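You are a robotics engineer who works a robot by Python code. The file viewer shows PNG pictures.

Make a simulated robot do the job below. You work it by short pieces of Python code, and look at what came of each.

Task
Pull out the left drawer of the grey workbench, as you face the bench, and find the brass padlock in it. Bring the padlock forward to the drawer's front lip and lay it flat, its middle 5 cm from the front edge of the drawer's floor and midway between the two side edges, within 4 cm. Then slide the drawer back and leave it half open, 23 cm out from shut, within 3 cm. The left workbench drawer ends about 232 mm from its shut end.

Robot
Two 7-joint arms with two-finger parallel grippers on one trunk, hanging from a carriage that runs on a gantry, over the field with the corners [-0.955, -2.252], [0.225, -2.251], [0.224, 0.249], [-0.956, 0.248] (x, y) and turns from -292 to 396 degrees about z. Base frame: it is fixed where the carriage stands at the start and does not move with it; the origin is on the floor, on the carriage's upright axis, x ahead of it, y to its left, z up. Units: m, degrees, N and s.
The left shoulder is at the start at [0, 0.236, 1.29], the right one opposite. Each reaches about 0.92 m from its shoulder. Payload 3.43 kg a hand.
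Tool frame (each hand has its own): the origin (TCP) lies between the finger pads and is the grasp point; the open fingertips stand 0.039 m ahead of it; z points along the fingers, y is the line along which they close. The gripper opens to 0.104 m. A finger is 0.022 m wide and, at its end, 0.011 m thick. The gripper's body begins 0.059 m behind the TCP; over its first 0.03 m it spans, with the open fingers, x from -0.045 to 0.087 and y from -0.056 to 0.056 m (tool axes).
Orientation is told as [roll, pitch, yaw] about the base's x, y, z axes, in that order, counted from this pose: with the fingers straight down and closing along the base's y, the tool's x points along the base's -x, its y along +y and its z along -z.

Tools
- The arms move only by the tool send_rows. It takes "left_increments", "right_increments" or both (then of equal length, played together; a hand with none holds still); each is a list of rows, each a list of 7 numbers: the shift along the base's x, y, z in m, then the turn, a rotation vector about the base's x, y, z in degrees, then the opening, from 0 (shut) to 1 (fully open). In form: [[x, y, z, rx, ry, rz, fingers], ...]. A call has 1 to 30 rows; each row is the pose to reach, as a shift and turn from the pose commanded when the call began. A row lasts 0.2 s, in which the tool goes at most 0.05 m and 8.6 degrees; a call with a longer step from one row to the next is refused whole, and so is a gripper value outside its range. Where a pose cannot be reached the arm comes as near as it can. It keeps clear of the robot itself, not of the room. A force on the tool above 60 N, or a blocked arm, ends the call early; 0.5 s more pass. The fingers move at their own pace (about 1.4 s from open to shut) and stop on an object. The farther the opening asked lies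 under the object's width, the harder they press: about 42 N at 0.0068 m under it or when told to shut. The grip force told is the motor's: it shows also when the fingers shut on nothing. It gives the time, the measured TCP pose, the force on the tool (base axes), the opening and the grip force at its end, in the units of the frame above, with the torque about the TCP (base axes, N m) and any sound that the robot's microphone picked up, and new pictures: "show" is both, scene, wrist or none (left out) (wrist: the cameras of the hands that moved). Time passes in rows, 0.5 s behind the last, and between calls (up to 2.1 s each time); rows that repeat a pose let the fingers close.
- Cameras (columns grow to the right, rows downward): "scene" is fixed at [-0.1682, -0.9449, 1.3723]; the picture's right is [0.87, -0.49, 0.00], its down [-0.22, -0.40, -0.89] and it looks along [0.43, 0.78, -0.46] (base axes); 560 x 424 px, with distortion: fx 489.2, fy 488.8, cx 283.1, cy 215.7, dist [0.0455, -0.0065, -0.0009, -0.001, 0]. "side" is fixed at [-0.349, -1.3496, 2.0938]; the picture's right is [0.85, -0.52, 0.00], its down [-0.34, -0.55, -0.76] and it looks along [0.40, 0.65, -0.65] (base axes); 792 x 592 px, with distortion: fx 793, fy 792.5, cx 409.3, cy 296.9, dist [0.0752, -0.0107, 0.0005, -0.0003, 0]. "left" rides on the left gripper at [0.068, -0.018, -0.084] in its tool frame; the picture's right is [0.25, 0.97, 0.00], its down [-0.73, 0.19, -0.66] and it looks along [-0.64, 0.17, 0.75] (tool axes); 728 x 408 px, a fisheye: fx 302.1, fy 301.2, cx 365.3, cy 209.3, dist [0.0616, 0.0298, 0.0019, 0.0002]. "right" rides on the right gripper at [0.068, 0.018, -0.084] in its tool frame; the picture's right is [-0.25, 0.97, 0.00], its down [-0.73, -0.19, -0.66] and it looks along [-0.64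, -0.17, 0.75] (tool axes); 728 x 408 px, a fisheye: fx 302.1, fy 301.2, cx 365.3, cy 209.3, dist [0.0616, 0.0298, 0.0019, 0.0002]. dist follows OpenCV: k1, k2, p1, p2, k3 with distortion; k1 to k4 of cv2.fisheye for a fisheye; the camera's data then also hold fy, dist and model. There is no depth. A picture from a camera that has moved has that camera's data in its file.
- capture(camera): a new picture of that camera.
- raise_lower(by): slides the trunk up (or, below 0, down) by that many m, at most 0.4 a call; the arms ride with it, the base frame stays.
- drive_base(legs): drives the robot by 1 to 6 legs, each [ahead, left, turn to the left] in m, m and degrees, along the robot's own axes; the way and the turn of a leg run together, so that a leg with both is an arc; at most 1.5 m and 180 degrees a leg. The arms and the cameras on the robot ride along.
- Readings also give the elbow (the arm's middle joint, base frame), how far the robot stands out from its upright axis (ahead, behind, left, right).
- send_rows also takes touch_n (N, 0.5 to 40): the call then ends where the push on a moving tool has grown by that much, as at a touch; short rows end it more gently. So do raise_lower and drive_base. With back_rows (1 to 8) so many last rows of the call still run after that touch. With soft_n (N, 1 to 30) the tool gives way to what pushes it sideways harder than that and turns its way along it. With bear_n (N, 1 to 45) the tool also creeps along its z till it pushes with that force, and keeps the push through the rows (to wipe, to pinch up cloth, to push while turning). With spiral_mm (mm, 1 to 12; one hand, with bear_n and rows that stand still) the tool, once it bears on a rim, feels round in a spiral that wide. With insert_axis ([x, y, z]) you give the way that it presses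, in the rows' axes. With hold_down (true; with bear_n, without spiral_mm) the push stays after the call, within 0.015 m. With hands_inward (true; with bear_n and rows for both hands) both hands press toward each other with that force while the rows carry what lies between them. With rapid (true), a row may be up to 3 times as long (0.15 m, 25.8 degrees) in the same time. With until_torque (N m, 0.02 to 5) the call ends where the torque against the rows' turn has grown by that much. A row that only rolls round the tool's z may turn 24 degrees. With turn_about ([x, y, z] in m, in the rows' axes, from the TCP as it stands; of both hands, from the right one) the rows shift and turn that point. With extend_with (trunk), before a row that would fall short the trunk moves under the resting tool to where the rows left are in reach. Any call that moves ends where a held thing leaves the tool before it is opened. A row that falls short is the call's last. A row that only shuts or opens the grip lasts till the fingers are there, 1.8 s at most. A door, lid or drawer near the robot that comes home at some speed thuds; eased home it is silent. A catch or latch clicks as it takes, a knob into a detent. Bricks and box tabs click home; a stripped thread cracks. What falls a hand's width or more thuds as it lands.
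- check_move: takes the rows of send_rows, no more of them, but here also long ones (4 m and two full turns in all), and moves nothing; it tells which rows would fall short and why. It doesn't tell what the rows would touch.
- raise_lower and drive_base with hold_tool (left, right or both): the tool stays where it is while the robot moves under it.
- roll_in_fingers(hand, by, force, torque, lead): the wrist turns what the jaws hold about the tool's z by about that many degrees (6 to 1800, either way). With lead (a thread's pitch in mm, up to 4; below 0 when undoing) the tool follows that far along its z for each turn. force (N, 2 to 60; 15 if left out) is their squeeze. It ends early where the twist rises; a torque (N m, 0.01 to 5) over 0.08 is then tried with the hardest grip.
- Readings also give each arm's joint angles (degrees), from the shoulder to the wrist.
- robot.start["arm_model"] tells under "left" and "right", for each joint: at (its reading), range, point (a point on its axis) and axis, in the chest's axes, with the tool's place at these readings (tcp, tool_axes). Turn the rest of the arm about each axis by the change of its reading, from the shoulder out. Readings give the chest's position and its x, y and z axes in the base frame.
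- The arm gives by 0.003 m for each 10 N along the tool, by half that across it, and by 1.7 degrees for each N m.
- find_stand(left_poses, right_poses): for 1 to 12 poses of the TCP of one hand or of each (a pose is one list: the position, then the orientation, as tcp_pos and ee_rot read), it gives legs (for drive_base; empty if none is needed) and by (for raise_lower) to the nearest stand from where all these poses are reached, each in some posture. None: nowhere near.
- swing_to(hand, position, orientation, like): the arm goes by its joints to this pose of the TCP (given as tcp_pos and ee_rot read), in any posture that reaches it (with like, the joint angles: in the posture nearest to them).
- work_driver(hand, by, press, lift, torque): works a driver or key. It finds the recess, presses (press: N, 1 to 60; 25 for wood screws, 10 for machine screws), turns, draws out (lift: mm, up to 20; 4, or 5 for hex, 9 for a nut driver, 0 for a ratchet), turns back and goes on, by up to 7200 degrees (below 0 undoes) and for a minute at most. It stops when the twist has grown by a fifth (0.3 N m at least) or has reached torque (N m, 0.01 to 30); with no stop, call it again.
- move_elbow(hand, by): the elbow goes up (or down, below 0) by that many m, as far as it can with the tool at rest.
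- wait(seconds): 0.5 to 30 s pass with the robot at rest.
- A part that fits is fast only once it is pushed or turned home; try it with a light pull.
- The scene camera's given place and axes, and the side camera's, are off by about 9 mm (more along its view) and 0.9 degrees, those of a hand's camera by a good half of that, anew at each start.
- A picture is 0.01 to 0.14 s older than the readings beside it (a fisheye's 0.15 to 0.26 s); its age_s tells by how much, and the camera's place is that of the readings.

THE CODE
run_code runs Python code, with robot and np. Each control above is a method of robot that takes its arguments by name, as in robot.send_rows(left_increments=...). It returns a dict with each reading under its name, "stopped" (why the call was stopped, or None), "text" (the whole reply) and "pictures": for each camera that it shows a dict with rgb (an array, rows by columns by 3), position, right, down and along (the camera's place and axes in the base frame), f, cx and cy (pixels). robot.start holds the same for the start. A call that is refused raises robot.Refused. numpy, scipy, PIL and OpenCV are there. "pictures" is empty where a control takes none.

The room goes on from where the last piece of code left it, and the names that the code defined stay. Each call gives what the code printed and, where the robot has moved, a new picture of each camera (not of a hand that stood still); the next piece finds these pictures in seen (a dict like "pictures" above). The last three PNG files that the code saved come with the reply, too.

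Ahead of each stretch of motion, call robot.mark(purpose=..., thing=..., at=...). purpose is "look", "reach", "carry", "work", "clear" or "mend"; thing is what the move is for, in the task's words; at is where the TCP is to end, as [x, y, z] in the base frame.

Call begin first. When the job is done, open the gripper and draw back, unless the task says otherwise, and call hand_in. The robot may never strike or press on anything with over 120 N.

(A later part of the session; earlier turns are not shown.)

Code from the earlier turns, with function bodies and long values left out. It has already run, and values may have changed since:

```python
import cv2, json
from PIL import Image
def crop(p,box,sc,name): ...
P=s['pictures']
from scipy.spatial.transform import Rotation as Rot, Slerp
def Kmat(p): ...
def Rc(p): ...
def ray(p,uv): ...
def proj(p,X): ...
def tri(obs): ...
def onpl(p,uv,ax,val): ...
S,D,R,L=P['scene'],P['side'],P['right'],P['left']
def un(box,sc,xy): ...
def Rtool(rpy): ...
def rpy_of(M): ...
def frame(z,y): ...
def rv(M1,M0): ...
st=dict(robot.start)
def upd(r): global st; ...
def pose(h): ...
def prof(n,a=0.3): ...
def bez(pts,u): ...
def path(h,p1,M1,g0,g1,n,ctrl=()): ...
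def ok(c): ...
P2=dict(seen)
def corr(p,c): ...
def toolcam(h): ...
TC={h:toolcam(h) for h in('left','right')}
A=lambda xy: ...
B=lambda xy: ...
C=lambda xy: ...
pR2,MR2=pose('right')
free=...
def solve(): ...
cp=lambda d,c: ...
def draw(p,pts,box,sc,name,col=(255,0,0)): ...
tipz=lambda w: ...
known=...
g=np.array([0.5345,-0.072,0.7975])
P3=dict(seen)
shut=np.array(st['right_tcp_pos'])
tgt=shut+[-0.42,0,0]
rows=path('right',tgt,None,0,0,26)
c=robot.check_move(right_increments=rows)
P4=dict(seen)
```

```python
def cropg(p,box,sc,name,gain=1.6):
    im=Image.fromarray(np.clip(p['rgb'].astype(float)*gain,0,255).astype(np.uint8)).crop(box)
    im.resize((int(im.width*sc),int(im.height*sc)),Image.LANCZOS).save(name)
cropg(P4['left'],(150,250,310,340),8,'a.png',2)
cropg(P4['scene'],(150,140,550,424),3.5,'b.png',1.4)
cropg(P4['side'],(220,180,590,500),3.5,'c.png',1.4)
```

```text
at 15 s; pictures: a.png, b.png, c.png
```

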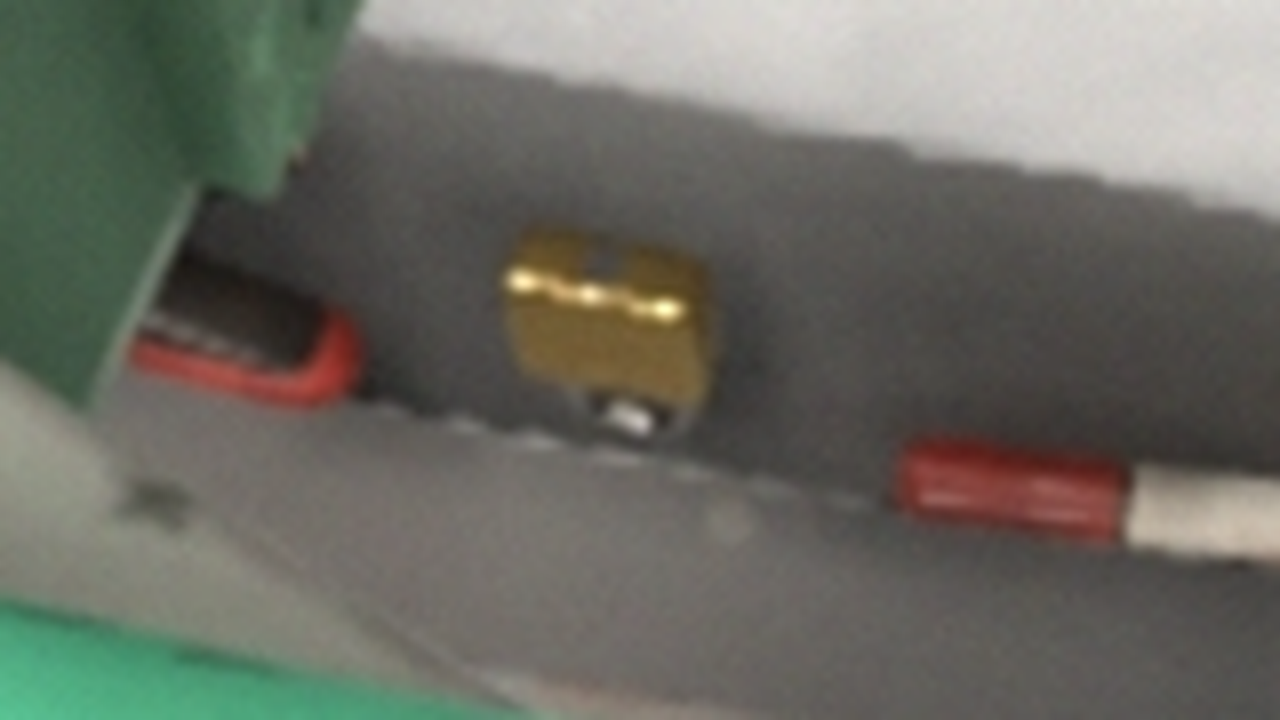

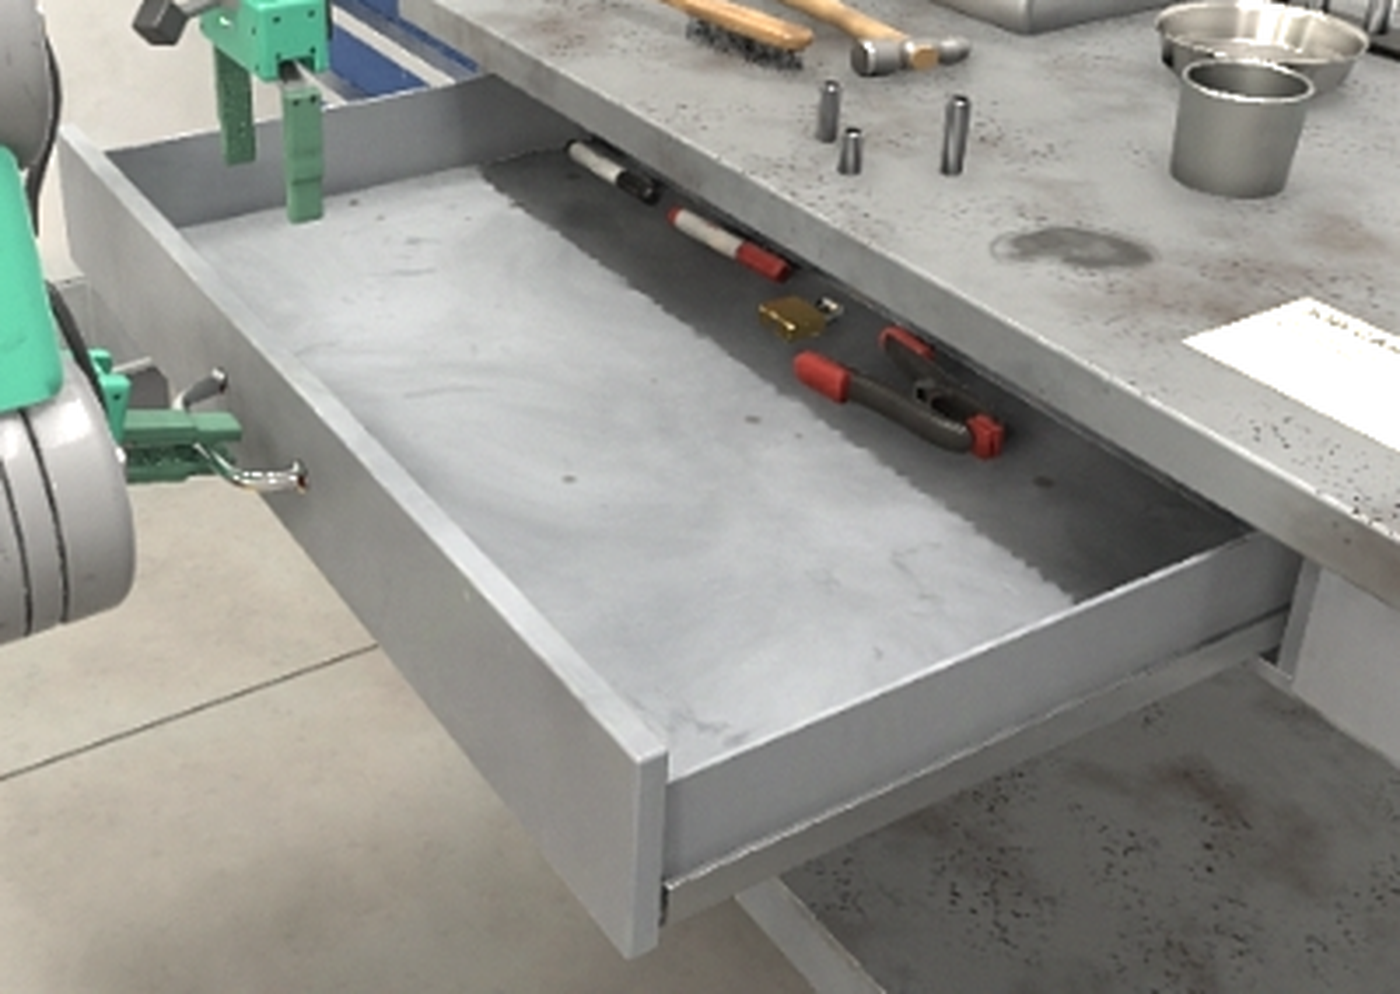

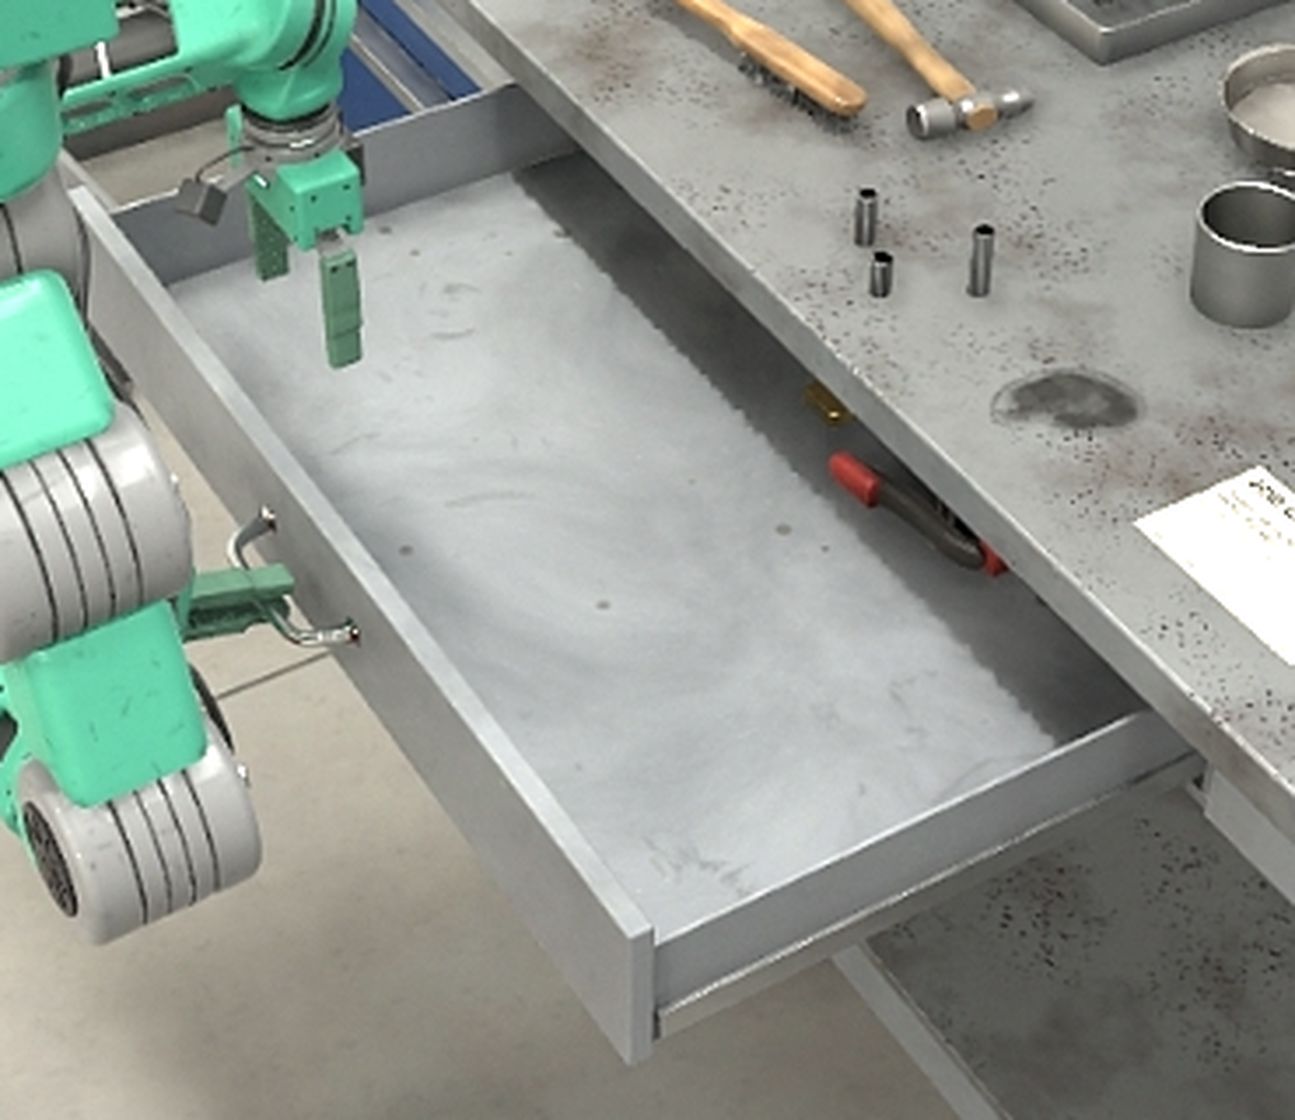

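```python
sb=lambda xy:un((150,140),3.5,xy); sc_=lambda xy:un((220,180),3.5,xy); la=lambda xy:un((150,250),8,xy); l2=lambda xy:un((0,0),2,xy); sa=lambda xy:un((295,160),8,xy); dc=lambda xy:un((420,260),8,xy)
L4=P4['left']
free.update({
'spot1':[('scene',S,sb((569,479))),('side',D,sc_((603,605))),('left',L4,l2((270,267)))],
'spot2':[('side',D,sc_((405,550))),('left',L4,l2((477,124)))],
'spot3':[('scene',S,sa((560,799))),('side',D,dc((190,571)))],
'fTR':[('scene',S,sb((637,759))),('side',D,sc_((629,938)))],
'fTRin':[('scene',S,sb((667,751))),('side',D,sc_((653,930)))],
'fBR':[('scene',S,sb((631,959))),('side',D,sc_((629,1067)))],
'fTL':[('scene',S,sb((58,127))),('side',D,sc_((68,191))),('left',L4,l2((1429,291)))],
'fTLin':[('scene',S,sb((76,124))),('side',D,sc_((86,186))),('left',L4,l2((1404,322)))],
'redmk':[('scene',S,sa((530,412))),('left',L4,la((1128,503)))],
'blkmk':[('scene',S,sa((255,247))),('left',L4,l2((782,651)))],
'shadowL':[('scene',S,sb((478,168))),('side',D,sc_((513,171))),('left',L4,l2((940,592)))],
'hl':[('scene',S,sb((219,380))),('side',D,sc_((268,518)))],
'hr':[('scene',S,sb((300,477))),('side',D,sc_((352,632))),('right',P4['right'],(289,22))],
})
free['fr'].append(('right',P3['right'],(288,21)))
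CC,XX=solve()
Sc,Dc,Lc=cp(P4,'scene'),cp(P4,'side'),cp(P4,'left')
zf=np.mean([XX[k][2] for k in('spot1','spot2','shadowL')]);print('floor',zf)
print('lock hl left',tri([(Sc,sa((585,547))),(Lc,la((665,308)))]))
print('lock hl right',tri([(Sc,sa((648,588))),(Lc,la((522,281))),(Dc,dc((305,308)))]))
print('shackle',tri([(Sc,sa((738,535))),(Lc,la((630,418)))]))
print('lock base',[onpl(Lc,la(u),2,zf) for u in((530,228),(705,255))],[onpl(Sc,sa(u),2,zf) for u in((578,578),(645,622),(722,600))])
print('lock top far',[onpl(Lc,la(u),2,zf+.016) for u in((520,368),(705,402))])
print('back wall',onpl(Lc,la((620,458)),2,zf),onpl(Sc,sa((800,548)),2,zf))
print('clamp',onpl(Sc,sa((680,648)),2,zf+.02),onpl(Dc,dc((320,398)),2,zf+.02),onpl(Lc,la((360,360)),2,zf+.01),'marker',onpl(Lc,la((900,480)),2,zf+.008))
print('left floor edge',onpl(Lc,l2((1225,230)),2,zf),onpl(Lc,l2((1070,445)),2,zf),'right',onpl(Lc,l2((20,420)),2,zf),onpl(Lc,l2((82,518)),2,zf))
print('front floor edge',onpl(Lc,l2((800,52)),2,zf),onpl(Lc,l2((650,14)),2,zf))
for z in(0.89,0.895,0.9): print('top',z,onpl(Sc,sb((1325,492)),2,z),onpl(Dc,sc_((855,372)),2,z),onpl(cp(P,'left'),un((160,200),5,(230,660)),2,z),onpl(cp(P3,'right'),(80,272),2,z),onpl(cp(P2,'right'),(130,130),2,z))
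print('under',onpl(cp(P3,'right'),(120,200),0,0.53),onpl(cp(P2,'right'),(200,130),0,0.53))
```

```text
scene [-0.3 -2.  -1.2] [ 0.55 -0.33  0.04]
side [-4.7 -0.4 -0.8] [ 0.04  0.23 -0.73]
left [ 0.7 -4.3  4.2] [-0.14  0.06  0.26]
right [ 2.3 -1.8 -0.8] [-0.65  0.38  0.15]
fl [ 0.5793 -0.0064  0.7986] [0.4, 0.7, 0.4, 0.6, 1.2, 2.4]
fr [ 0.5782 -0.1364  0.7984] [0.3, 0.5, 0.7, 0.3, 0.2]
leg [5.844e-01 3.564e-01 4.000e-04] [0.4, 0.2, 0.7, 0.1, 0.7, 0.4]
knob [0.8698 0.0975 0.2809] [0.4, 0.1, 1.0, 1.1, 0.5, 1.0, 0.7]
card [ 0.5887 -0.3984  0.9025] [0.0, 0.0]
card2 [ 0.6949 -0.3945  0.9005] [0.1, 0.1]
BR [ 0.58   -0.4919  0.7447] [0.2, 0.1, 0.4]
topcorner [0.5239 0.4428 0.8922] [0.5, 0.4]
spot1 [ 0.3412 -0.1526  0.7461] [0.2, 0.2, 0.1]
spot2 [ 0.2485 -0.033   0.745 ] [0.1, 0.3]
spot3 [ 0.489  -0.154   0.7486] [0.0, 0.0]
fTR [ 0.158  -0.4958  0.8664] [0.0, 0.0]
fTRin [ 0.1733 -0.4961  0.8642] [0.1, 0.1]
fBR [ 0.1558 -0.5016  0.7572] [0.2, 0.3]
fTL [0.1601 0.3359 0.8585] [0.3, 0.4, 0.3]
fTLin [0.1752 0.3377 0.8574] [0.2, 0.1, 0.4]
redmk [0.6305 0.0507 0.7572] [0.1, 0.2]
blkmk [0.6291 0.2261 0.756 ] [0.3, 0.4]
shadowL [0.5453 0.3447 0.7352] [1.5, 0.5, 1.3]
hl [ 0.1563 -0.0135  0.8033] [0.2, 0.2]
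hr [ 0.1588 -0.1373  0.7988] [0.2, 0.2, 1.5]
floor 0.7421048650104725
lock hl left (array([ 0.5819, -0.0439,  0.7595]), [0.0002, 0.0002])
lock hl right (array([ 0.585 , -0.0741,  0.7575]), [0.0004, 0.0005, 0.0007])
shackle (array([ 0.6361, -0.057 ,  0.7559]), [0.0003, 0.0003])
lock base [array([ 0.5908, -0.078 ,  0.7421]), array([ 0.5875, -0.0409,  0.7421])] [array([ 0.5876, -0.0349,  0.7421]), array([ 0.5881, -0.07  ,  0.7421]), array([ 0.6199, -0.0705,  0.7421])]
lock top far [array([ 0.6197, -0.0786,  0.7581]), array([ 0.618 , -0.0387,  0.7581])]
back wall [ 0.6815 -0.0677  0.7421] [ 0.6668 -0.0545  0.7421]
clamp [ 0.5632 -0.1165  0.7621] [ 0.5608 -0.1187  0.7621] [ 0.6426 -0.1203  0.7521] marker [6.508e-01 4.000e-04 7.501e-01]
left floor edge [0.1909 0.3419 0.7421] [0.3552 0.3408 0.7421] right [ 0.5447 -0.4865  0.7421] [ 0.6852 -0.4939  0.7421]
front floor edge [0.1898 0.095  0.7421] [0.1897 0.0329 0.7421]
top 0.89 [ 0.5455 -0.5233  0.89  ] [ 0.5296 -0.1714  0.89  ] [ 0.5446 -0.0255  0.89  ] [ 0.5187 -0.1033  0.89  ] [ 0.5135 -0.1236  0.89  ]
top 0.895 [ 0.5381 -0.5276  0.895 ] [ 0.526  -0.1763  0.895 ] [ 0.5321 -0.0219  0.895 ] [ 0.5224 -0.1012  0.895 ] [ 0.5216 -0.1223  0.895 ]
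top 0.9 [ 0.5308 -0.532   0.9   ] [ 0.5223 -0.1812  0.9   ] [ 0.5196 -0.0182  0.9   ] [ 0.5261 -0.099   0.9   ] [ 0.5298 -0.1211  0.9   ]
under [ 0.53   -0.1141  0.866 ] [ 0.53   -0.1049  0.8673]
at 15 s; pictures: none, as the robot has not moved
```

```python
pL,ML=pose('left')
def grid(p,p0,M,box,sc,name,y=0):
    im=np.array(Image.fromarray(np.clip(p['rgb']*1.3,0,255).astype(np.uint8)).crop(box).resize((int((box[2]-box[0])*sc),int((box[3]-box[1])*sc)),Image.LANCZOS))
    for x in(-.045,-.02,0,.02,.05,.087,.11):
        for z in(0.039,0,-.059,-.089,-.12,-.15,-.215):
            u=proj(p,p0+M@[x,y,z])[0]; cv2.circle(im,(int((u[0]+.5-box[0])*sc),int((u[1]+.5-box[1])*sc)),3,(255,0,0) if x else (0,0,255),-1)
    u=proj(p,p0+M@[.068,y,-.084])[0]; cv2.circle(im,(int((u[0]+.5-box[0])*sc),int((u[1]+.5-box[1])*sc)),3,(255,255,0),-1)
    Image.fromarray(im).save(name)
grid(Sc,pL,ML,(170,60,280,210),7,'a.png',-.018)
grid(Dc,pL,ML,(255,155,355,295),8,'b.png',-.018)
grid(cp(P2,'side'),pR2,MR2,(325,260,445,350),9,'c.png',.018)
```

```text
at 15 s; pictures: a.png, b.png, c.png
```

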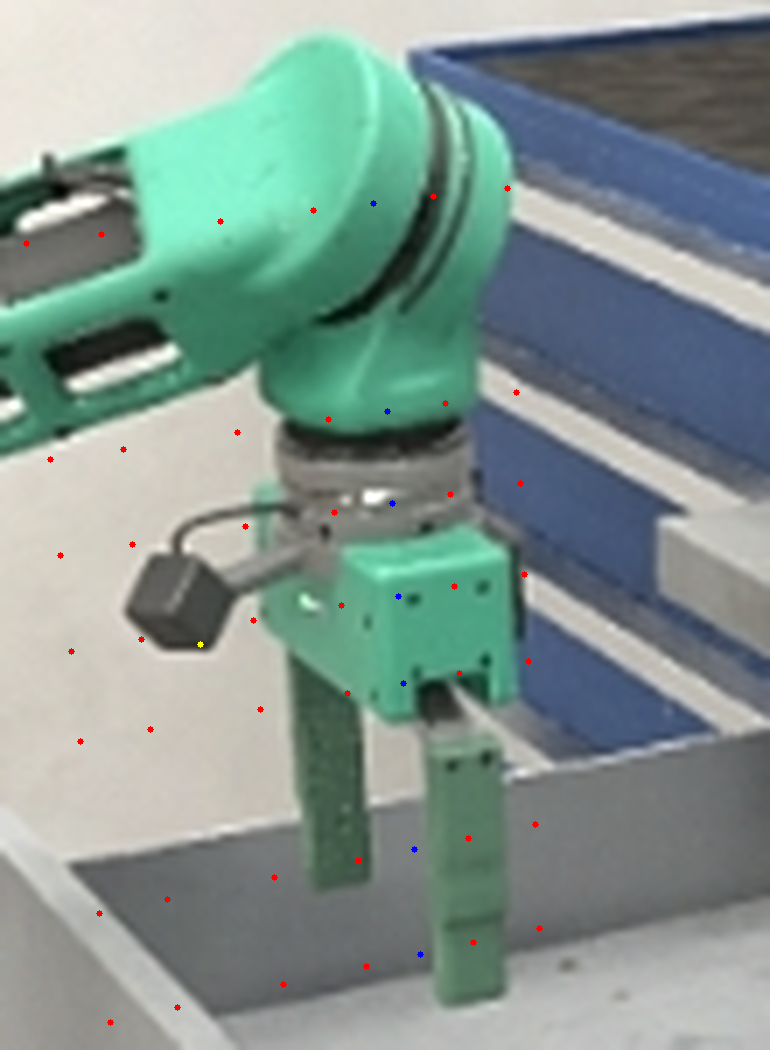

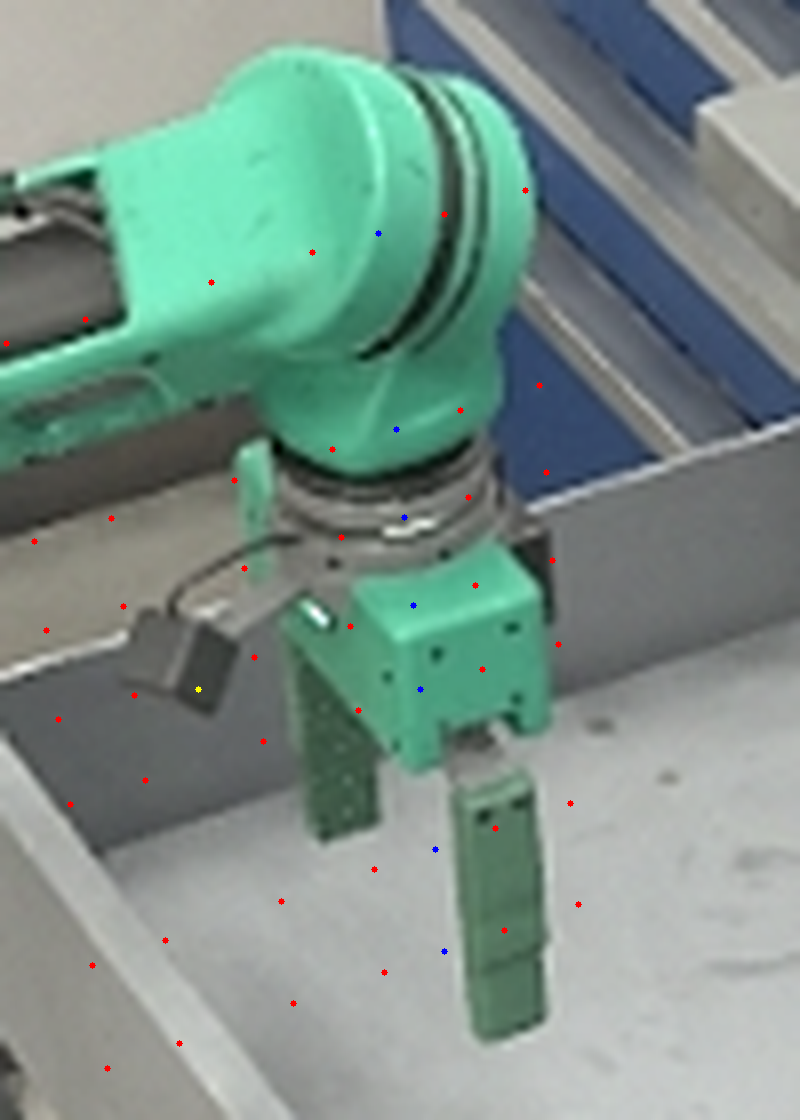

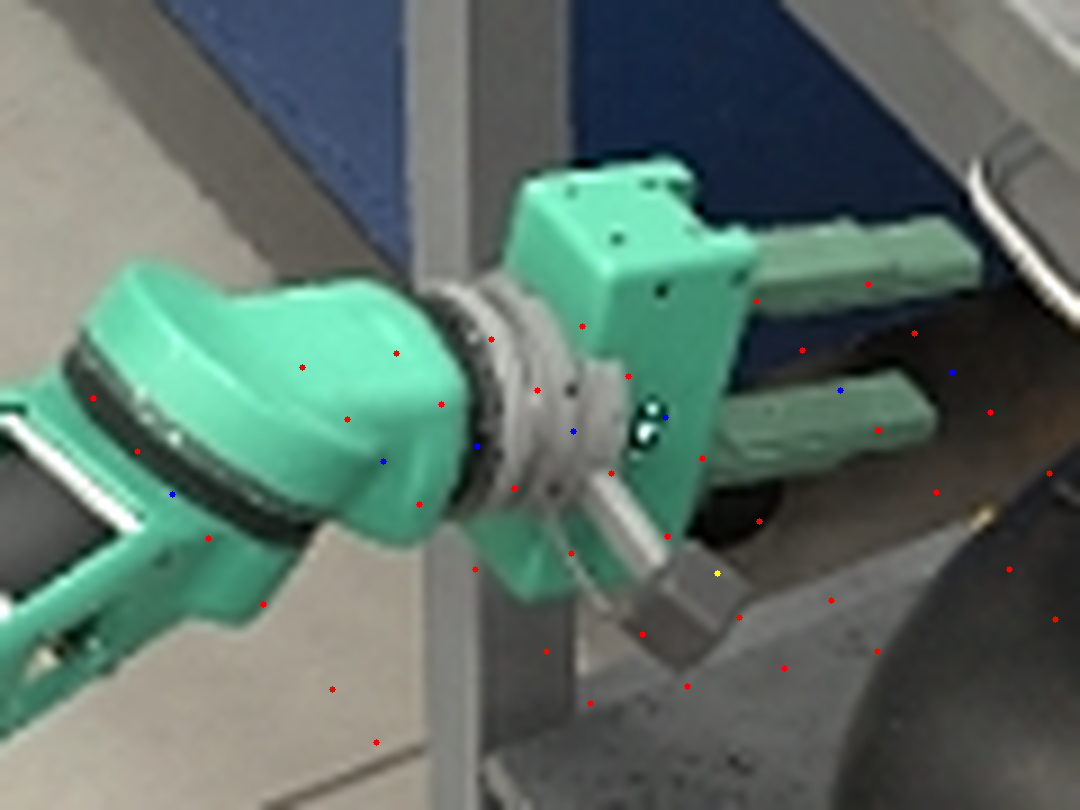

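```python
tgt=shut+[-0.460,0,0]; tgt[1:]=st['right_tcp_pos'][1:]
rows=path('right',tgt,None,0,0,6)
c=robot.check_move(right_increments=rows);print(c['text'])
robot.mark(purpose='work',thing='left drawer of the workbench',at=tgt.tolist())
if ok(c): upd(robot.send_rows(right_increments=rows,touch_n=15))
th=np.radians(51)
def MG(yaw): return Rot.from_euler('z',yaw,degrees=True).as_matrix()@frame([np.sin(th),0,-np.cos(th)],[0,1,0])
p0,M0=pose('left')
for yw in(-110,-125,-140):
    W=[([0.46,-0.058,0.82],0),([0.543,-0.058,0.774],0),([0.47,-0.058,0.80],0),([0.35,-0.058,0.81],yw/2),([0.22,-0.06,0.80],yw),([0.2,-0.06,0.774],yw)]
    c=robot.check_move(left_increments=[[*(np.array(q)-p0),*rv(MG(y),M0),0.6] for q,y in W]);print(yw,c['text'])
```

```text
every row is in reach
time_s: 16.6
left_tcp_pos: [0.2337, 0.0744, 0.9293]
left_ee_rot: [-0.1, 0.0, 0.0]
left_force: [0.3, -0.4, -0.6]
left_moment: [0.03, -0.01, 0.02]
left_opening: 0.1043
left_finger_force: 0.1
left_joint angles: [-26.7, -49.7, 79.8, 78.2, 53.1, -138.8, 79.8]
left_elbow: [-0.1002, 0.2413, 1.0619]
right_tcp_pos: [0.0781, -0.0739, 0.7972]
right_ee_rot: [-75.5, -0.2, 89.7]
right_force: [5.5, -1.0, 7.1]
right_moment: [0.14, -0.05, -0.27]
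right_opening: 0.0117
right_finger_force: 41.7
right_joint angles: [-104.7, -45.7, 13.2, 102.4, -28.7, -122.3, 66.0]
right_elbow: [-0.0424, -0.4013, 1.0148]
right joints allow a turn about the tool's z of: [100.0, -240.0]
trunk travel left (down, up): [-0.303, 0.337]
robot x, y, heading: [-0.0892, 0.0023, -0.0]
stands out: [0.377, 0.198, 0.371, 0.476]
chest position: [-0.0878, 0.0, 1.2868]
chest axes: [[1.0, 0.0, 0.0008], [0.0, 1.0, -0.0002], [-0.0008, 0.0002, 1.0]]
-110 every row is in reach
-125 every row is in reach
-140 every row is in reach
at 17 s; pictures: scene, right, side
```

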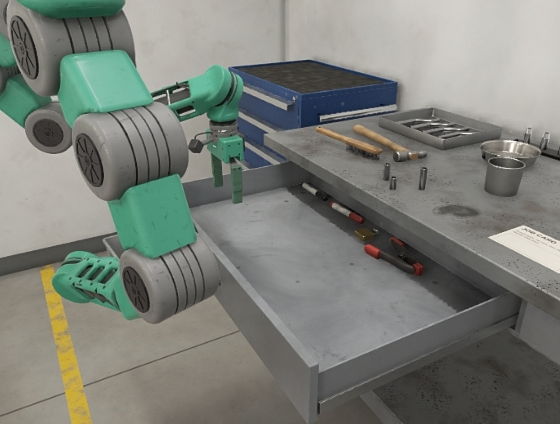

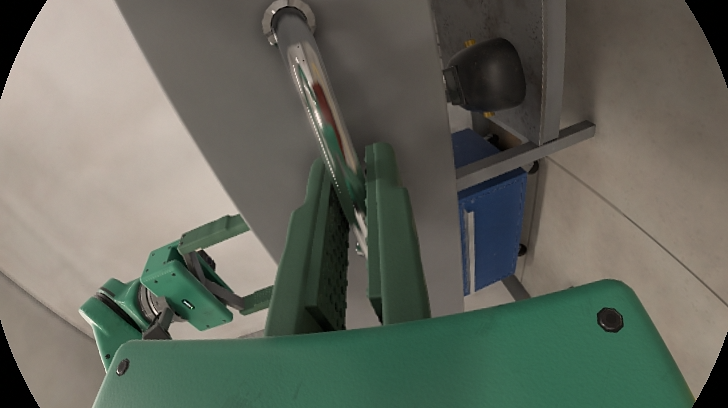

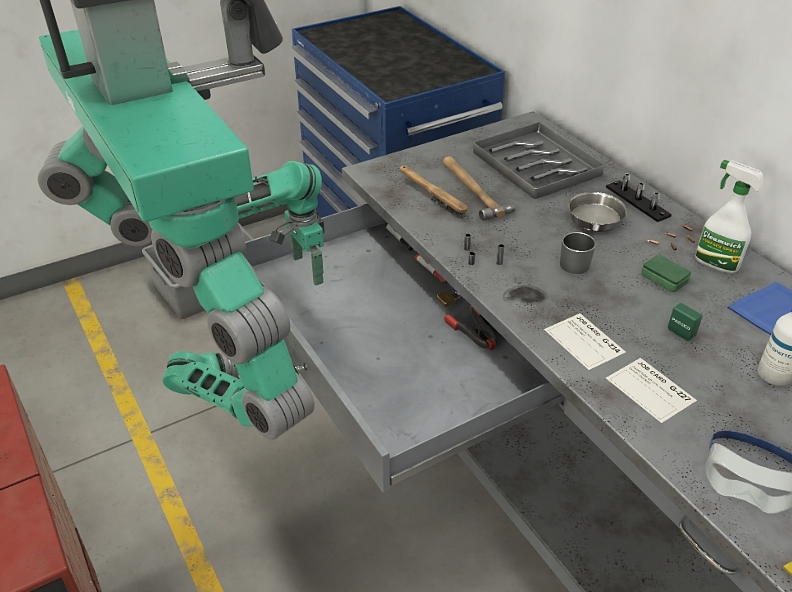

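```python
P5=dict(seen); P5['left']=robot.capture(camera='left')['pictures']['left']
pre=np.array([0.485,-0.058,0.797])
rows=path('left',pre,MG(0),1,0.6,14,ctrl=[[0.38,-0.05,0.87]])
c=robot.check_move(left_increments=rows);print(c['text'])
robot.mark(purpose='reach',thing='brass padlock',at=pre.tolist())
if ok(c): upd(robot.send_rows(left_increments=rows))
```

```text
every row is in reach
time_s: 19.7
left_tcp_pos: [0.4852, -0.0568, 0.7955]
left_ee_rot: [-0.2, -50.7, 0.3]
left_force: [-0.8, 0.9, 0.4]
left_moment: [-0.02, -0.01, -0.01]
left_opening: 0.0625
left_finger_force: 0.1
left_joint angles: [-35.8, 2.9, 32.6, 47.5, -25.4, -53.2, 68.7]
left_elbow: [0.0193, 0.1582, 1.017]
right_tcp_pos: [0.0764, -0.0723, 0.7983]
right_ee_rot: [-75.5, -0.1, 89.7]
right_force: [1.6, -2.2, 7.4]
right_moment: [0.12, -0.03, -0.24]
right_opening: 0.0117
right_finger_force: 41.8
right_joint angles: [-105.0, -45.7, 13.2, 102.4, -28.5, -122.5, 66.1]
right_elbow: [-0.0435, -0.4001, 1.0169]
left joints allow a turn about the tool's z of: [250.0, -100.0]
trunk travel left (down, up): [-0.303, 0.337]
robot x, y, heading: [-0.0892, 0.0023, -0.0]
stands out: [0.605, 0.104, 0.335, 0.476]
chest position: [-0.0882, -0.0001, 1.2868]
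chest axes: [[1.0, 0.0, 0.0003], [0.0, 1.0, -0.0003], [-0.0003, 0.0003, 1.0]]
at 20 s; pictures: scene, left, side
```

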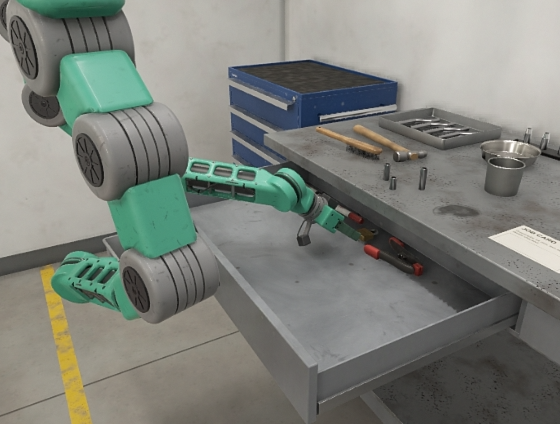

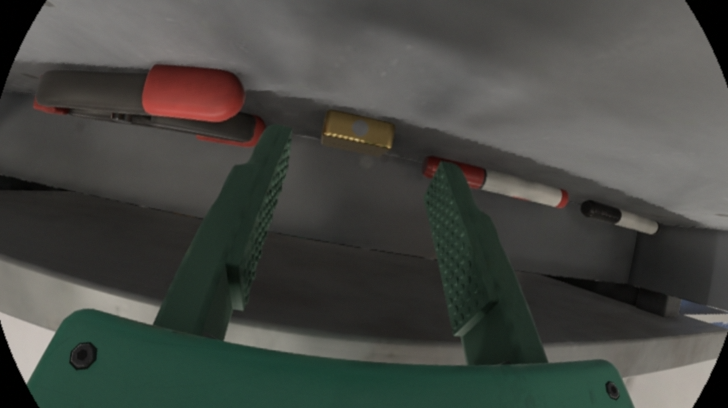

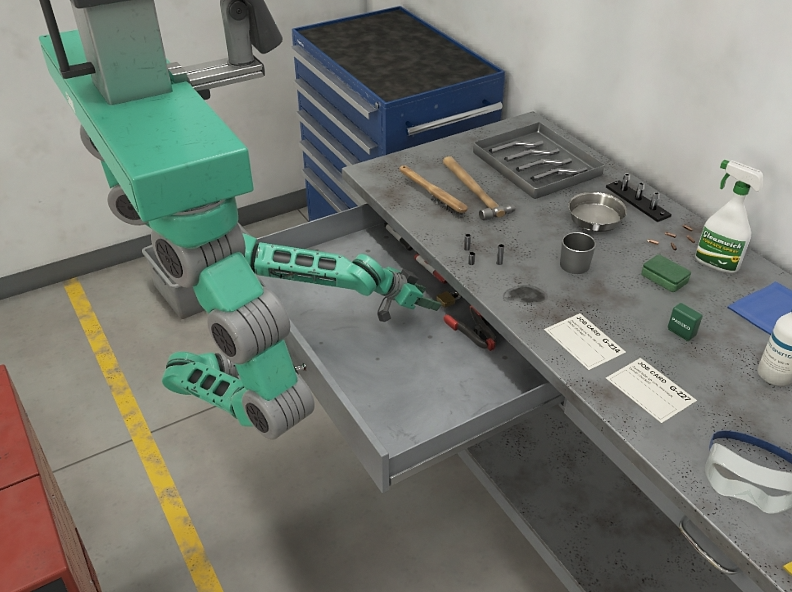

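```python
P6=dict(seen)
cropg(P6['left'],(260,80,470,190),6,'a.png',1.7)
cropg(P5['left'],(170,240,290,320),10,'b.png',2)
cropg(P5['scene'],(335,210,405,265),16,'c.png',2)
print({a:b for a,b in P6['left'].items() if a!='rgb'})
```

```text
{'position': array([ 0.3774, -0.0732,  0.7974]), 'right': array([-0.1641,  0.9665, -0.1975]), 'down': array([-0.0489,  0.192 ,  0.9802]), 'along': array([0.9852, 0.1705, 0.0157]), 'f': 302.1, 'cx': 365.3, 'cy': 209.3, 'fy': 301.2, 'dist': array([0.0616, 0.0298, 0.0019, 0.0002]), 'model': 'fisheye', 'age_s': 0.224}
at 20 s; pictures: a.png, b.png, c.png
```

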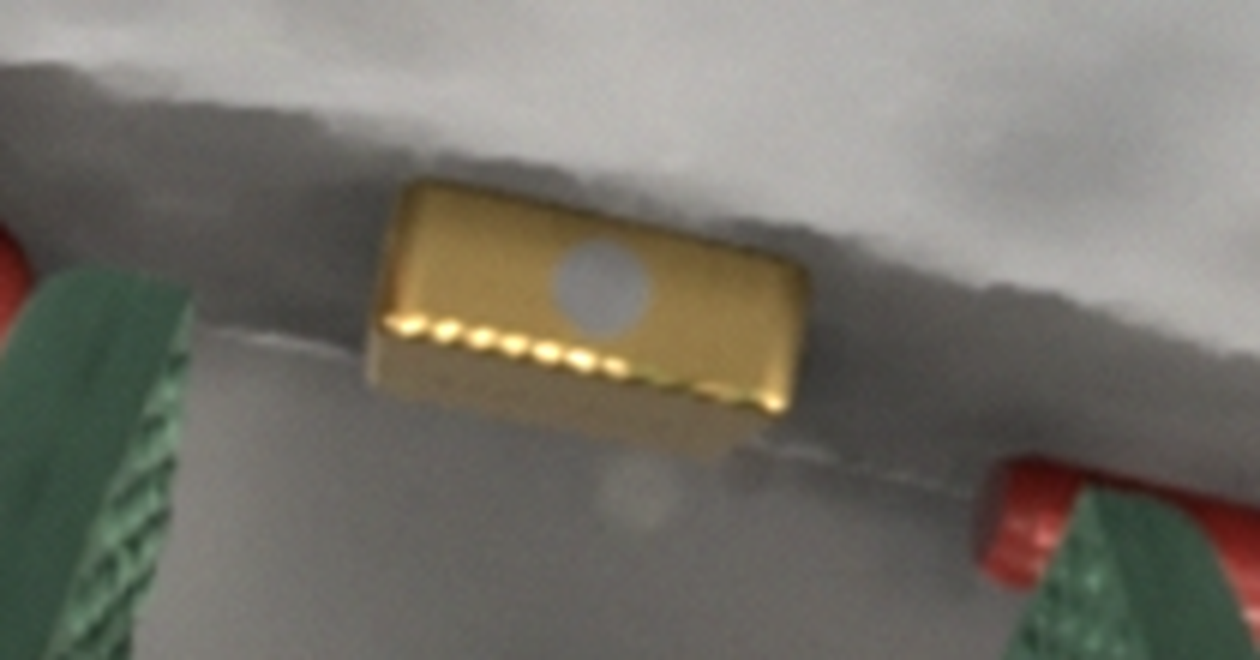

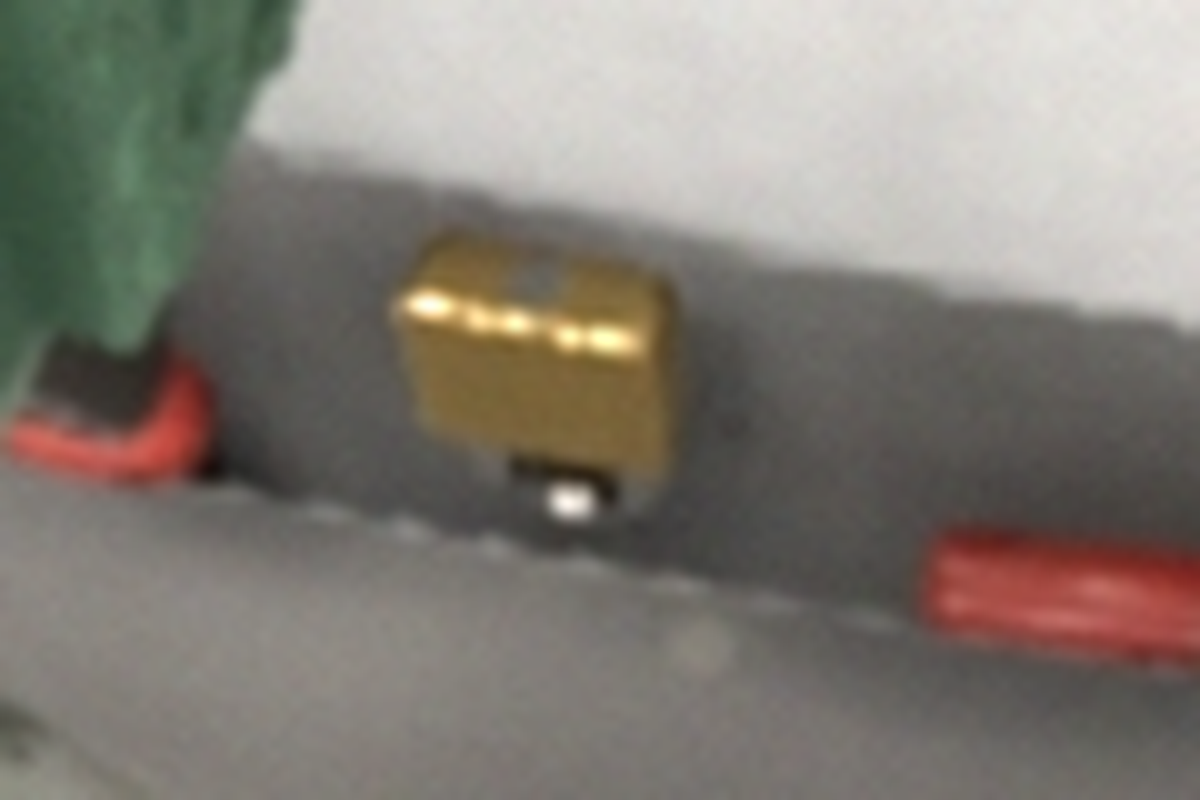

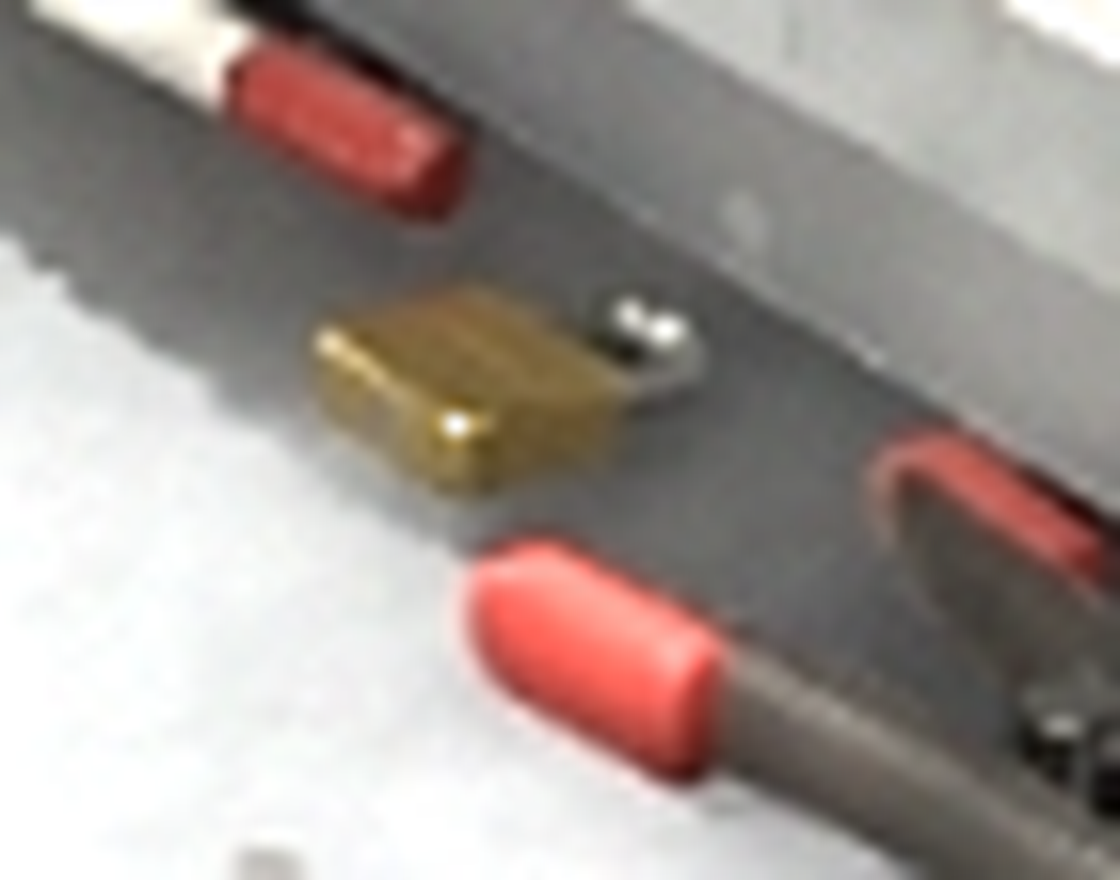

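```python
a6=lambda xy:un((260,80),6,xy); b5=lambda xy:un((170,240),10,xy); c5=lambda xy:un((335,210),16,xy)
tz=tipz(0.0625)
known+= [('left',TC['left'],a6((192,290)),[0.011,-0.0315,tz],2),('left',TC['left'],a6((1090,487)),[0.011,0.0315,tz],2)]
free.pop('shadowL')
free.update({'key':[('left',P6['left'],a6((601,288))),('left',P5['left'],b5((535,278)))],
'lkR':[('left',P6['left'],a6((403,323))),('left',P5['left'],b5((425,305))),('scene',S,c5((455,422)))],
'lkL':[('left',P6['left'],a6((772,403))),('left',P5['left'],b5((622,340))),('scene',S,c5((328,343)))],
'wallspot':[('left',P6['left'],a6((640,492))),('left',P5['left'],b5((702,648))),('scene',S,c5((742,222)))],
})
CC,XX=solve()
L6=cp(P6,'left');L5=cp(P5,'left');Sc,Dc=cp(P4,'scene'),cp(P4,'side')
xk=XX['key'][0]
print('face',[onpl(L6,a6(u),0,xk+.001) for u in((615,212),(388,255),(805,335),(585,368))])
print('far top',[onpl(L6,a6(u),2,XX['key'][2]+.008) for u in((372,385),(725,460))],[onpl(L5,b5(u),2,XX['key'][2]+.008) for u in((425,432),(668,478))])
print('shackle end',onpl(L5,b5((580,525)),2,XX['key'][2]+.002),onpl(Sc,c5((690,320)),2,XX['key'][2]+.002))
print('clamp end',onpl(L6,(244,98),0,0.522))
for x in(0.52,0.526,0.532): print('under edge',onpl(L6,(350,343),0,x),onpl(L6,(100,291),0,x),onpl(L6,(620,341),0,x),'top edge',onpl(L6,(30,322),0,x),onpl(cp(P,'left'),un((160,200),5,(600,558)),0,x))
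pp,MM=pose('left')
print('tips',[onpl(L6,a6(u),0,(pp+MM@[0.011,0,tz])[0]) for u in((192,290),(1090,487))],pp+MM@[0.011,0,tz])
```

```text
scene [-0.8 -1.6 -0.7] [ 0.58 -0.31 -0.01]
side [-5.  -0.7 -0.1] [ 0.04  0.23 -0.8 ]
left [ 1.  -4.6  4.7] [-0.16  0.06  0.17]
right [ 2.3 -1.9 -0.7] [-0.69  0.4   0.11]
fl [ 0.5796 -0.0061  0.7985] [0.5, 0.8, 0.5, 0.7, 1.3, 2.5]
fr [ 0.5781 -0.1363  0.7985] [0.2, 0.5, 0.7, 0.3, 0.3]
leg [0.5845 0.3561 0.0006] [0.4, 0.2, 0.8, 0.1, 0.6, 0.3]
knob [0.8697 0.0976 0.2815] [0.3, 0.0, 0.9, 1.1, 0.4, 1.0, 0.7]
card [ 0.5888 -0.3978  0.9027] [0.0, 0.0]
card2 [ 0.6948 -0.394   0.9009] [0.1, 0.1]
BR [ 0.5801 -0.4914  0.7451] [0.2, 0.1, 0.4]
topcorner [0.523  0.4422 0.8927] [0.5, 0.5]
spot1 [ 0.3414 -0.1522  0.7461] [0.1, 0.2, 0.2]
spot2 [ 0.2486 -0.0328  0.7449] [0.1, 0.1]
spot3 [ 0.4888 -0.1538  0.749 ] [0.0, 0.0]
fTR [ 0.1586 -0.4948  0.8656] [0.1, 0.1]
fTRin [ 0.1739 -0.4951  0.8634] [0.1, 0.2]
fBR [ 0.1565 -0.5006  0.7561] [0.2, 0.2]
fTL [0.1599 0.336  0.8579] [0.1, 0.4, 0.4]
fTLin [0.175  0.3377 0.8568] [0.1, 0.1, 0.2]
redmk [0.6307 0.0513 0.7572] [0.1, 0.2]
blkmk [0.6292 0.2267 0.7558] [0.2, 0.3]
hl [ 0.1563 -0.0136  0.8032] [0.2, 0.2]
hr [ 0.1588 -0.1373  0.7988] [0.2, 0.2, 1.6]
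key [ 0.5388 -0.0564  0.7537] [0.1, 0.0]
lkR [ 0.5444 -0.0726  0.7593] [0.5, 0.5, 0.1]
lkL [ 0.5418 -0.0403  0.7597] [2.8, 0.9, 0.4]
wallspot [ 0.633  -0.0358  0.7574] [0.4, 0.1, 0.2]
face [array([ 0.5398, -0.0565,  0.7464]), array([ 0.5398, -0.0753,  0.7548]), array([ 0.5398, -0.0374,  0.7533]), array([ 0.5398, -0.0563,  0.7609])]
far top [array([ 0.568 , -0.0746,  0.7617]), array([ 0.5666, -0.0373,  0.7617])] [array([ 0.5745, -0.0751,  0.7617]), array([ 0.5731, -0.0361,  0.7617])]
shackle end [ 0.6032 -0.0546  0.7557] [ 0.6046 -0.0576  0.7557]
clamp end [ 0.522  -0.1146  0.7551]
under edge [ 0.52   -0.0427  0.8623] [ 0.52   -0.1735  0.8616] [0.52   0.1654 0.8571] top edge [ 0.52   -0.2225  0.8933] [0.52   0.0443 0.8648]
under edge [ 0.526  -0.0414  0.8653] [ 0.526  -0.1779  0.8646] [0.526  0.1757 0.8599] top edge [ 0.526  -0.229   0.8977] [0.526  0.044  0.8617]
under edge [ 0.532  -0.0401  0.8683] [ 0.532  -0.1823  0.8676] [0.532  0.1861 0.8627] top edge [ 0.532  -0.2356  0.9021] [0.532  0.0436 0.8585]
tips [array([ 0.5026, -0.0869,  0.7688]), array([ 0.5026, -0.0229,  0.7682])] [ 0.50263218 -0.05681879  0.76701738]
at 20 s; pictures: none, as the robot has not moved
```

```python
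g=np.array([0.541,-0.058,0.774])
rows=path('left',g,None,0.6,0.5,7,ctrl=[[0.522,-0.058,0.789]])
rows.append(rows[-1][:6]+[0.25])
c=robot.check_move(left_increments=rows);print(c['text'])
robot.mark(purpose='reach',thing='brass padlock',at=g.tolist())
if ok(c): upd(robot.send_rows(left_increments=rows))
```

```text
every row is in reach
time_s: 22.4
left_tcp_pos: [0.5393, -0.0602, 0.7758]
left_ee_rot: [0.4, -51.1, -0.1]
left_force: [1.1, -0.7, -0.4]
left_moment: [0.0, 0.0, 0.01]
left_opening: 0.0398
left_finger_force: 42.2
left_joint angles: [-32.8, 20.9, 21.1, 33.5, -32.2, -44.4, 70.5]
left_elbow: [0.0739, 0.13, 1.0395]
right_tcp_pos: [0.0762, -0.0723, 0.7983]
right_ee_rot: [-75.4, -0.1, 89.7]
right_force: [-0.6, -2.4, 6.8]
right_moment: [0.13, -0.01, -0.2]
right_opening: 0.0117
right_finger_force: 41.5
right_joint angles: [-105.0, -45.8, 13.2, 102.5, -28.5, -122.5, 66.1]
right_elbow: [-0.0435, -0.4001, 1.0169]
left joints allow a turn about the tool's z of: [250.0, -100.0]
trunk travel left (down, up): [-0.303, 0.337]
robot x, y, heading: [-0.0892, 0.0023, -0.0]
stands out: [0.657, 0.104, 0.334, 0.476]
chest position: [-0.0883, -0.0001, 1.2868]
chest axes: [[1.0, 0.0, 0.0002], [0.0, 1.0, -0.0003], [-0.0002, 0.0003, 1.0]]
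at 22 s; pictures: scene, left, side
```

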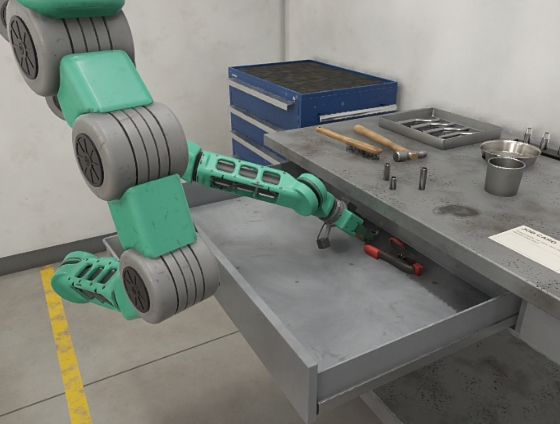

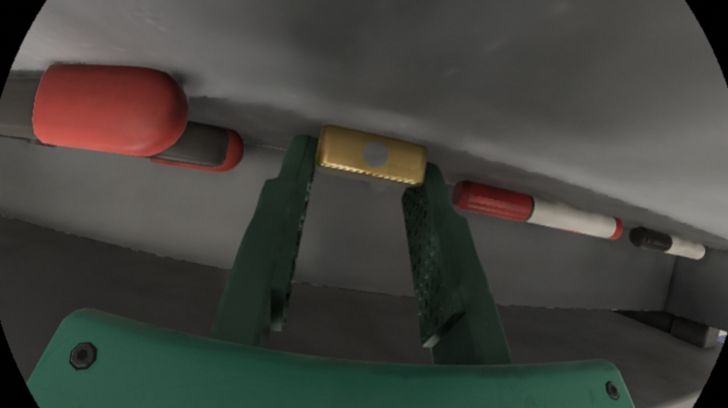

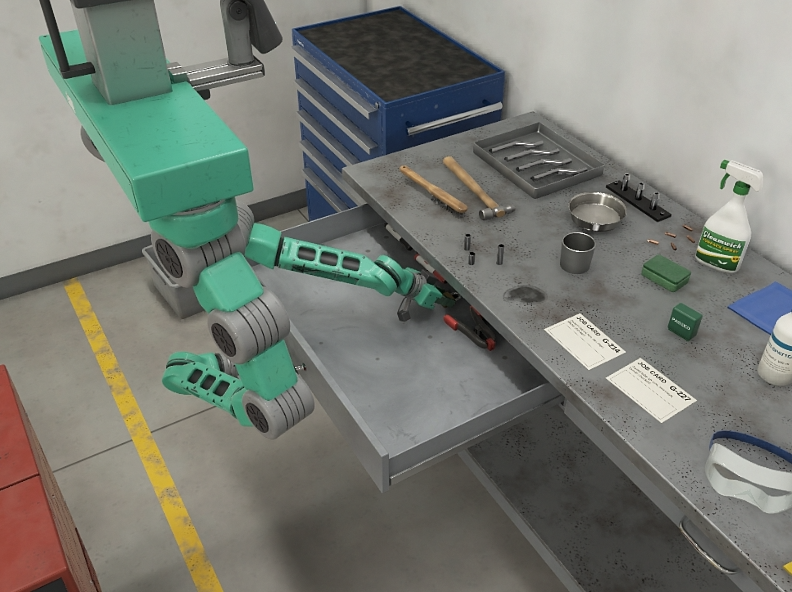

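```python
P7=dict(seen); pg,Mg=pose('left')
xw=0.1405
pts=[[xw,y,0.746] for y in np.arange(-.45,.34,.03)]+[[x,y,0.746] for x in np.arange(0.15,.63,.04) for y in(-0.483,0.337)]
draw(L5,pts,(0,0,728,408),2,'a.png')
def sm(u): u=np.clip(u,0,1); return u*u*(3-2*u)
yaw=-120; mid=np.array([xw+0.05,-0.073]); fw=np.array([np.cos(np.radians(yaw)),np.sin(np.radians(yaw))])
end=np.array([*(mid-0.027*fw),pg[2]+0.010])
rows=[]
for u in prof(26,0.25):
    z=0.028*np.sin(np.pi/2*min(1,u/0.2))-0.018*sm((u-0.8)/0.2)
    w=np.clip((u-0.16)/0.84,0,1); a=0.15; w=(w*w/(2*a) if w<a else w-a/2)/(1-a/2)
    rows.append([float((end[0]-pg[0])*u),float((end[1]-pg[1])*u),float(z),0,0,float(yaw*w),0.25])
print(end,np.abs(np.diff(np.array(rows),axis=0)).max(0)); print(np.round(rows,3)[:8])
print(robot.check_move(left_increments=rows)['text'])
```

```text
[ 0.204      -0.04961731  0.7858    ] [1.71610236e-02 5.41633530e-04 6.25814342e-03 0.00000000e+00
 0.00000000e+00 7.90441735e+00 0.00000000e+00]
[[-1.000e-03  0.000e+00  1.000e-03  0.000e+00  0.000e+00 -0.000e+00
   2.500e-01]
 [-5.000e-03  0.000e+00  3.000e-03  0.000e+00  0.000e+00 -0.000e+00
   2.500e-01]
 [-1.200e-02  0.000e+00  8.000e-03  0.000e+00  0.000e+00 -0.000e+00
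   2.500e-01]
 [-2.100e-02  1.000e-03  1.300e-02  0.000e+00  0.000e+00 -0.000e+00
   2.500e-01]
 [-3.300e-02  1.000e-03  2.000e-02  0.000e+00  0.000e+00 -0.000e+00
   2.500e-01]
 [-4.800e-02  1.000e-03  2.500e-02  0.000e+00  0.000e+00 -0.000e+00
   2.500e-01]
 [-6.500e-02  2.000e-03  2.800e-02  0.000e+00  0.000e+00 -6.640e-01
   2.500e-01]
 [-8.200e-02  3.000e-03  2.800e-02  0.000e+00  0.000e+00 -4.334e+00
   2.500e-01]]
every row is in reach
at 22 s; pictures: scene, side, a.png
```

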